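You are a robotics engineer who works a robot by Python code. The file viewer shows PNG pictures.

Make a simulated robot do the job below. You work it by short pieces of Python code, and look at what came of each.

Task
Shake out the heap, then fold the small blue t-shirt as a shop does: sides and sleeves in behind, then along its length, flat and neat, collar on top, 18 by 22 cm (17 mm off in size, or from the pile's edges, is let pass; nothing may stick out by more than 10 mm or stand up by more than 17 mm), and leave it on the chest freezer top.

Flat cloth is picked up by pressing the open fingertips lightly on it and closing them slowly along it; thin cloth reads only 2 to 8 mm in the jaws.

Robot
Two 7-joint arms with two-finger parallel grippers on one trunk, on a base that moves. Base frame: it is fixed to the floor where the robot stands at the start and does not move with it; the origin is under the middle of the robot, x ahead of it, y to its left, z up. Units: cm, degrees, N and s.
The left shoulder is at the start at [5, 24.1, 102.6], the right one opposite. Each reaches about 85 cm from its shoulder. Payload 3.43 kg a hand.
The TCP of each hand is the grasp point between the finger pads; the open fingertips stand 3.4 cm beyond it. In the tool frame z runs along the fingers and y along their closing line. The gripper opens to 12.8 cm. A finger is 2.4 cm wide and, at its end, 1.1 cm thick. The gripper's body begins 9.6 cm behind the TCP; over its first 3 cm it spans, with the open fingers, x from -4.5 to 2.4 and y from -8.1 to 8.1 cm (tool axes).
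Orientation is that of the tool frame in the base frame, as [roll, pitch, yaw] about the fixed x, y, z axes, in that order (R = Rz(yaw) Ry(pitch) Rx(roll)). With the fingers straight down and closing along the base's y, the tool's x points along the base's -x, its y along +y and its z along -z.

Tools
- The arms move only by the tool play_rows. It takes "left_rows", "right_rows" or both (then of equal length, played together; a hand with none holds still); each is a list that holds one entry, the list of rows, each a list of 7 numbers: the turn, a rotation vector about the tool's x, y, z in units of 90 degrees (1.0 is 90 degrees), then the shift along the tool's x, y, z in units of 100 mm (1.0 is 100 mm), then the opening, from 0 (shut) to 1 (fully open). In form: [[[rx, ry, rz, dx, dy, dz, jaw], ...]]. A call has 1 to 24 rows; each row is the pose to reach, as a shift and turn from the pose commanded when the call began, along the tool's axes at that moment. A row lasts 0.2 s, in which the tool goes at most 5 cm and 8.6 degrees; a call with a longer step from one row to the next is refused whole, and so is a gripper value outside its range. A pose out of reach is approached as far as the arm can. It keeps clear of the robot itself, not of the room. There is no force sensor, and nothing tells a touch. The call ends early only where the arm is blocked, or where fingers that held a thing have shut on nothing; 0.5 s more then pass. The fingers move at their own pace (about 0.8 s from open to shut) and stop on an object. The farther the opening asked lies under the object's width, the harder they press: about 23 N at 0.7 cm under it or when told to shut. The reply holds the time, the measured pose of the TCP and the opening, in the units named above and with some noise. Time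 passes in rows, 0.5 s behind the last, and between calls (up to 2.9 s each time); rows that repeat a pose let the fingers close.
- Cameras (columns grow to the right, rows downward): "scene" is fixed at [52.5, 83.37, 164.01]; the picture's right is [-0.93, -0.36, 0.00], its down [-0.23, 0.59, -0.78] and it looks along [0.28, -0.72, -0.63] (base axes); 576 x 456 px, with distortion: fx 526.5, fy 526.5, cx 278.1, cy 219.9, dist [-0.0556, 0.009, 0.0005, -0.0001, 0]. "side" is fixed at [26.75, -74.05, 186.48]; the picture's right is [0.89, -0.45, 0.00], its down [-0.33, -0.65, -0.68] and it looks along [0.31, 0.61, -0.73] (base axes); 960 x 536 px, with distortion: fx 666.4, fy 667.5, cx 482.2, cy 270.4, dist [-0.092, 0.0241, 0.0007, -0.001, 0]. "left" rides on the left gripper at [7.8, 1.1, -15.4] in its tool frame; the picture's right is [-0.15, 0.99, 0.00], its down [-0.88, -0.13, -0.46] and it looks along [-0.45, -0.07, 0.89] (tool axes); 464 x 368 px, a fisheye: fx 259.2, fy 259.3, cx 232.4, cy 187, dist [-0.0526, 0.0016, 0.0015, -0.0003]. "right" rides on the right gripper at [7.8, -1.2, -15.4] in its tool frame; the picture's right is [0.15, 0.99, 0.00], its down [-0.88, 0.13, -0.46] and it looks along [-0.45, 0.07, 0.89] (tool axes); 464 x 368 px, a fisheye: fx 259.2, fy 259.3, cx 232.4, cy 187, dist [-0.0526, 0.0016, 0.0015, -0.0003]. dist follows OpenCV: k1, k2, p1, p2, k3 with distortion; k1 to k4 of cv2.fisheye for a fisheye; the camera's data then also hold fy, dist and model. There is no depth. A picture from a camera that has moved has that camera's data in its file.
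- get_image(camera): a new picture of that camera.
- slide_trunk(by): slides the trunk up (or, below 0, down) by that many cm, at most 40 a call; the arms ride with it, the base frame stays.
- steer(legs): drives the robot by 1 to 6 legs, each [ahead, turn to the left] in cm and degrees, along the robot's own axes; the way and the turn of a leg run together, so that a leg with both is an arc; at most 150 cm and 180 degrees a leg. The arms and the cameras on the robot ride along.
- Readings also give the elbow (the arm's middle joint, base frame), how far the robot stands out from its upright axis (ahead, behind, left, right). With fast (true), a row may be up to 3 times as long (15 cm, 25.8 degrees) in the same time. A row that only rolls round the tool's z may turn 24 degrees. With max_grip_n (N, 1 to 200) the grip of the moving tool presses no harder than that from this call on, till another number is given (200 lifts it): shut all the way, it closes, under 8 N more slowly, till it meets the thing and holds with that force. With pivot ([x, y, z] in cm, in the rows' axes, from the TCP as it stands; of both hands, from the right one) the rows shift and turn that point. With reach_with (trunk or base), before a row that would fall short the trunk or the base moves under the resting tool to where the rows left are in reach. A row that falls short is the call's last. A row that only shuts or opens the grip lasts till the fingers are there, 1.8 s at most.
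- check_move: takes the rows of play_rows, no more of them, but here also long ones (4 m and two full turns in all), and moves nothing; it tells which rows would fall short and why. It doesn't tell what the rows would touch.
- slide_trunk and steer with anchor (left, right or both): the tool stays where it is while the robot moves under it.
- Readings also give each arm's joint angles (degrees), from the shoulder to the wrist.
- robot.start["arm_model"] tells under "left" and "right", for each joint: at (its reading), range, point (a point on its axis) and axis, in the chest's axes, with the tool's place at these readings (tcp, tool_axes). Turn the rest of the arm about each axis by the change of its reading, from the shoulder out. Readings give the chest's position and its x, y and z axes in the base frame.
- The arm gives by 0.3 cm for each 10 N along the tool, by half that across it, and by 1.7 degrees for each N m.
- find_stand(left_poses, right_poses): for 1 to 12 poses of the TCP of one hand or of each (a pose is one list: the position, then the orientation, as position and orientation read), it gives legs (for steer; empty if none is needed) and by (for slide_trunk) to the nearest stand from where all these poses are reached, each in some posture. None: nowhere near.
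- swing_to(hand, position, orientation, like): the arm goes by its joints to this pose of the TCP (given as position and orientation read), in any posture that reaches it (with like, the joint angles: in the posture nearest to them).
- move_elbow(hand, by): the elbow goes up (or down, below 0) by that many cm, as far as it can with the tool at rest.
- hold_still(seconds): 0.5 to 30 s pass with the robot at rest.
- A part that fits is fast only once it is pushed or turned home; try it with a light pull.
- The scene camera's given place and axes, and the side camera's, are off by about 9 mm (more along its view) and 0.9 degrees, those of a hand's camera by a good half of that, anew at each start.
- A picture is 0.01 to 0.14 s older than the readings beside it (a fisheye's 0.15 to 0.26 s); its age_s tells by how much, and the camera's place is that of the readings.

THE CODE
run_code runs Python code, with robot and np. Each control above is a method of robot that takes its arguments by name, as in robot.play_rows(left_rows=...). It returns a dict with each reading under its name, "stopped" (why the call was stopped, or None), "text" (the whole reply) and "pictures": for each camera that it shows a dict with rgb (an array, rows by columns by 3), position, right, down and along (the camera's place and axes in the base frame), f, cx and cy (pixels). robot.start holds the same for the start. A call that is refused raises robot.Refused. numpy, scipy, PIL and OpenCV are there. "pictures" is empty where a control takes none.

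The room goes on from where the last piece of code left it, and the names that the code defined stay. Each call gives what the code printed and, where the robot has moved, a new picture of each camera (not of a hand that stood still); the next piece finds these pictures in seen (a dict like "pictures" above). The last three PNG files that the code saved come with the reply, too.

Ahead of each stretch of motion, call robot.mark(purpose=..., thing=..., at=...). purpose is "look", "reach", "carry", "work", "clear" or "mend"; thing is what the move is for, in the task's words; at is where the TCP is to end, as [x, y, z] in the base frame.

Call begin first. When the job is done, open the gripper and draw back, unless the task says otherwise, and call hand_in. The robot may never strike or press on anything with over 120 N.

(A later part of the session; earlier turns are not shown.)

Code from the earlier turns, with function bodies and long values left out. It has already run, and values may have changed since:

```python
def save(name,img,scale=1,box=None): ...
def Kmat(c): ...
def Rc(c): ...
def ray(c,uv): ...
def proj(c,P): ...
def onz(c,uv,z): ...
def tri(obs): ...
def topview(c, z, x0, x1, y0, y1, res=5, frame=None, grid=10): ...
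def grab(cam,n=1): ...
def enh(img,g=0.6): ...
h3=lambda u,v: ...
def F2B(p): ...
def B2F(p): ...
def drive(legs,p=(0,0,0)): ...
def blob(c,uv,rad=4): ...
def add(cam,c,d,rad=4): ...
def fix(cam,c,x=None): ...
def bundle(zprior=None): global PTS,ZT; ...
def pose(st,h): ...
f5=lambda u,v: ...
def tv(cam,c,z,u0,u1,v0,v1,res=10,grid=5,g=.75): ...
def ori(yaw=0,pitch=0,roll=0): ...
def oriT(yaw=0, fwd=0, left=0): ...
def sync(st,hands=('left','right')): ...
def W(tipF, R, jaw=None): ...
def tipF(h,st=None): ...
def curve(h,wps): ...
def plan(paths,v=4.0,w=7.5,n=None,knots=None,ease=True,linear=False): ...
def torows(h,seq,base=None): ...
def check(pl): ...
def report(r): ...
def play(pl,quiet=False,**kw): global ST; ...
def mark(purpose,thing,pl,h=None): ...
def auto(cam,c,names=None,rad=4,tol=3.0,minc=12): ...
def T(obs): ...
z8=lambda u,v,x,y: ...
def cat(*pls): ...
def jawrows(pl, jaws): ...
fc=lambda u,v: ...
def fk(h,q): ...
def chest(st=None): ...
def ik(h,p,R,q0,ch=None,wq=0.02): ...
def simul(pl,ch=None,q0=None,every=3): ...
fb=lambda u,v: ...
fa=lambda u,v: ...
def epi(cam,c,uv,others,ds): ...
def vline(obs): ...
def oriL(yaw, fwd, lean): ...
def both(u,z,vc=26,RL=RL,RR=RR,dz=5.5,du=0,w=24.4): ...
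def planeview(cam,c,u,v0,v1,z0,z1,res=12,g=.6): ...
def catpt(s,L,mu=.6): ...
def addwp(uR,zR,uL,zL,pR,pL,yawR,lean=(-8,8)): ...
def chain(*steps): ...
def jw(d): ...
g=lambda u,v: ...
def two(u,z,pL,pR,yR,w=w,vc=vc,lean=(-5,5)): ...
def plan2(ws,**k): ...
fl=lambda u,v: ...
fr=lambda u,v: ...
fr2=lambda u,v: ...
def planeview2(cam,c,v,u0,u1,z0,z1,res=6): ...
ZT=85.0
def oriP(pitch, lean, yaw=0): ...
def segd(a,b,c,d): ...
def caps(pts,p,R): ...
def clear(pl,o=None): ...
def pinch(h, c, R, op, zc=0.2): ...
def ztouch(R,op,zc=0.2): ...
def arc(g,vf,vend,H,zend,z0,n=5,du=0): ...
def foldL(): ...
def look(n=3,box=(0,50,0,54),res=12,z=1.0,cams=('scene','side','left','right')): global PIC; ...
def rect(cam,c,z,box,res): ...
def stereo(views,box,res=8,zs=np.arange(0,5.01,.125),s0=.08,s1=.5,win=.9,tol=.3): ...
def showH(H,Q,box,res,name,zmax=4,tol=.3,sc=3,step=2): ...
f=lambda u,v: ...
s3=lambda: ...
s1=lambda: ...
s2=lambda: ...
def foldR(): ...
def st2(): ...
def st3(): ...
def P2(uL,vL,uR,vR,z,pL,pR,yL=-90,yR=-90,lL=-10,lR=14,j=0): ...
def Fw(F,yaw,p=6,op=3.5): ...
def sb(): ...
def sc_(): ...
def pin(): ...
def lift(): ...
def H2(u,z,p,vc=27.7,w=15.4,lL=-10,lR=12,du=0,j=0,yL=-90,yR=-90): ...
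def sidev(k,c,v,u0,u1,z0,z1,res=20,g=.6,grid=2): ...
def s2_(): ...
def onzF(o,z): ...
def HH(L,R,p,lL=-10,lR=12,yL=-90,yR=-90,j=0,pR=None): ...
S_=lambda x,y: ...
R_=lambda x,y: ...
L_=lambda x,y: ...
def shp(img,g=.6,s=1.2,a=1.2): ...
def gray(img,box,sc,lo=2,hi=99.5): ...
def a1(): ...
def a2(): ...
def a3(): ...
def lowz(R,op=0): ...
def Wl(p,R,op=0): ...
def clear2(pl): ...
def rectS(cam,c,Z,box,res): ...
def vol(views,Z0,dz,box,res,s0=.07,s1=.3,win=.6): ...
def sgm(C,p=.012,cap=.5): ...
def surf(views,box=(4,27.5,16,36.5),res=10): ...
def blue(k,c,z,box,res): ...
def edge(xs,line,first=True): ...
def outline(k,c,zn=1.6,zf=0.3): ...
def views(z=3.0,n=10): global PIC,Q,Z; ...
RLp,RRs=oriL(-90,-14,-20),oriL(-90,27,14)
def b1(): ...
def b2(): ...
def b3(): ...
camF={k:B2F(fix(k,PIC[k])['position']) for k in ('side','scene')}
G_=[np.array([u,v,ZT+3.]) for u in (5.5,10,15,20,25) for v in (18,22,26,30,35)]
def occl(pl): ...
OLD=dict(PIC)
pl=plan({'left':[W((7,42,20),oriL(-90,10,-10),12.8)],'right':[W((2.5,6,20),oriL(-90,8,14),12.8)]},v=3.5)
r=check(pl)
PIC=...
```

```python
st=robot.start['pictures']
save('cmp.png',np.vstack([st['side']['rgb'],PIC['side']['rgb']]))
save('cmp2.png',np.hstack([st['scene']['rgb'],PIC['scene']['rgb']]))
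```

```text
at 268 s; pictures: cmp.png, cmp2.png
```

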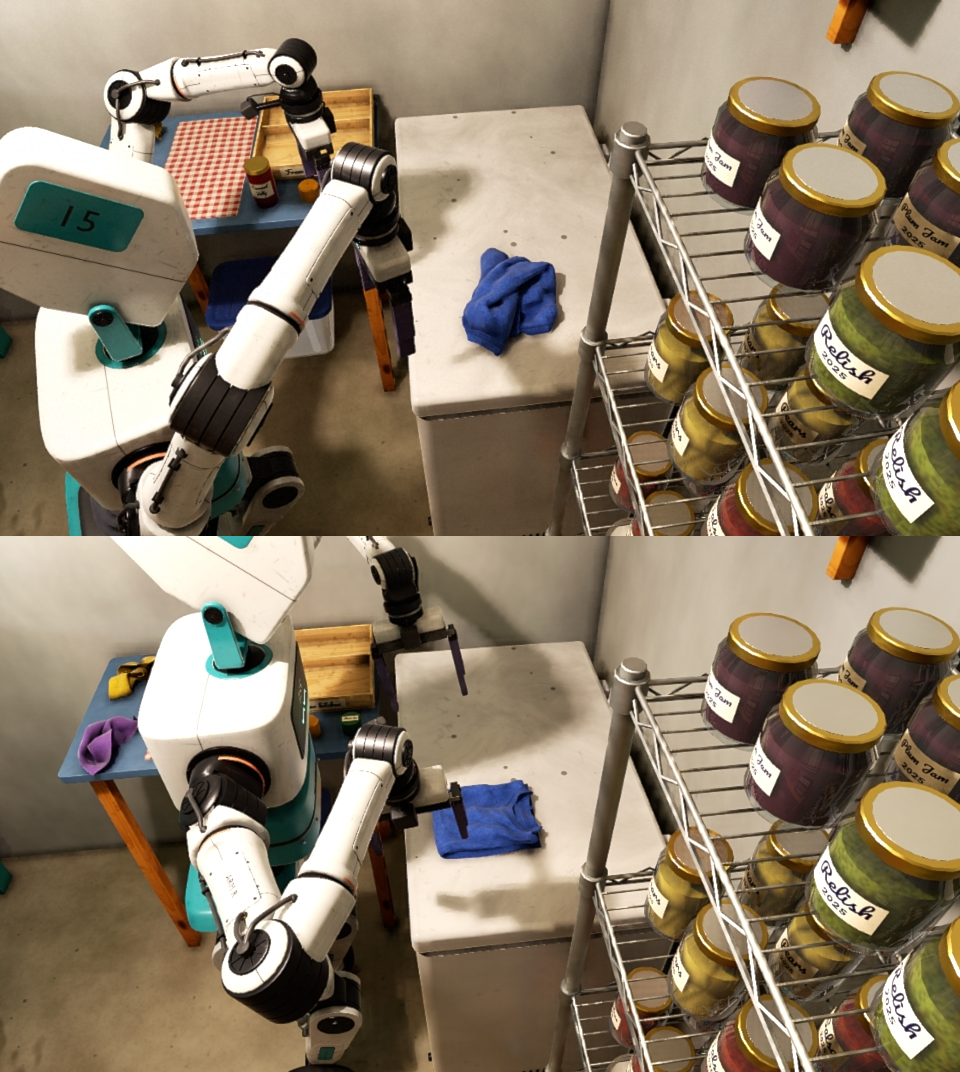

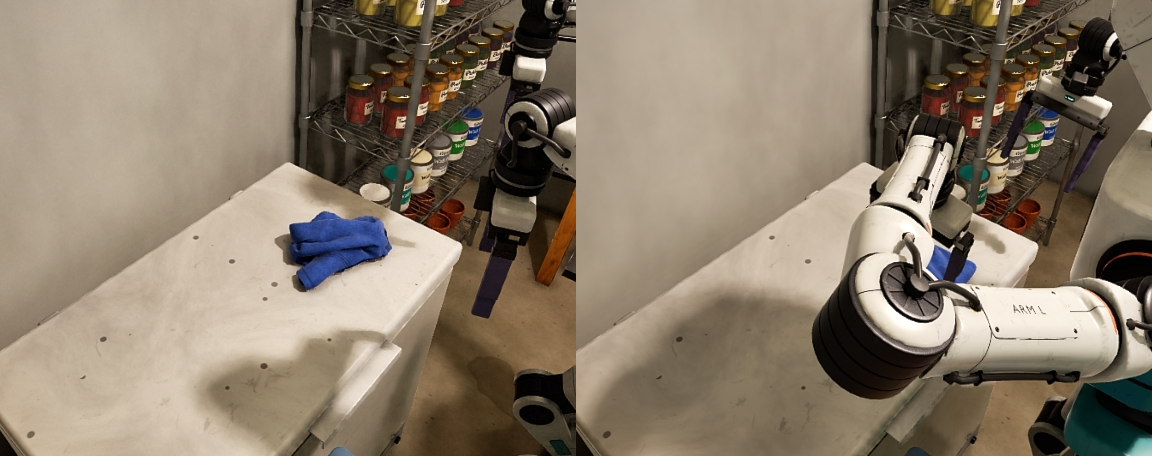

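Request:
hand_in()

```text
Handed in.
```

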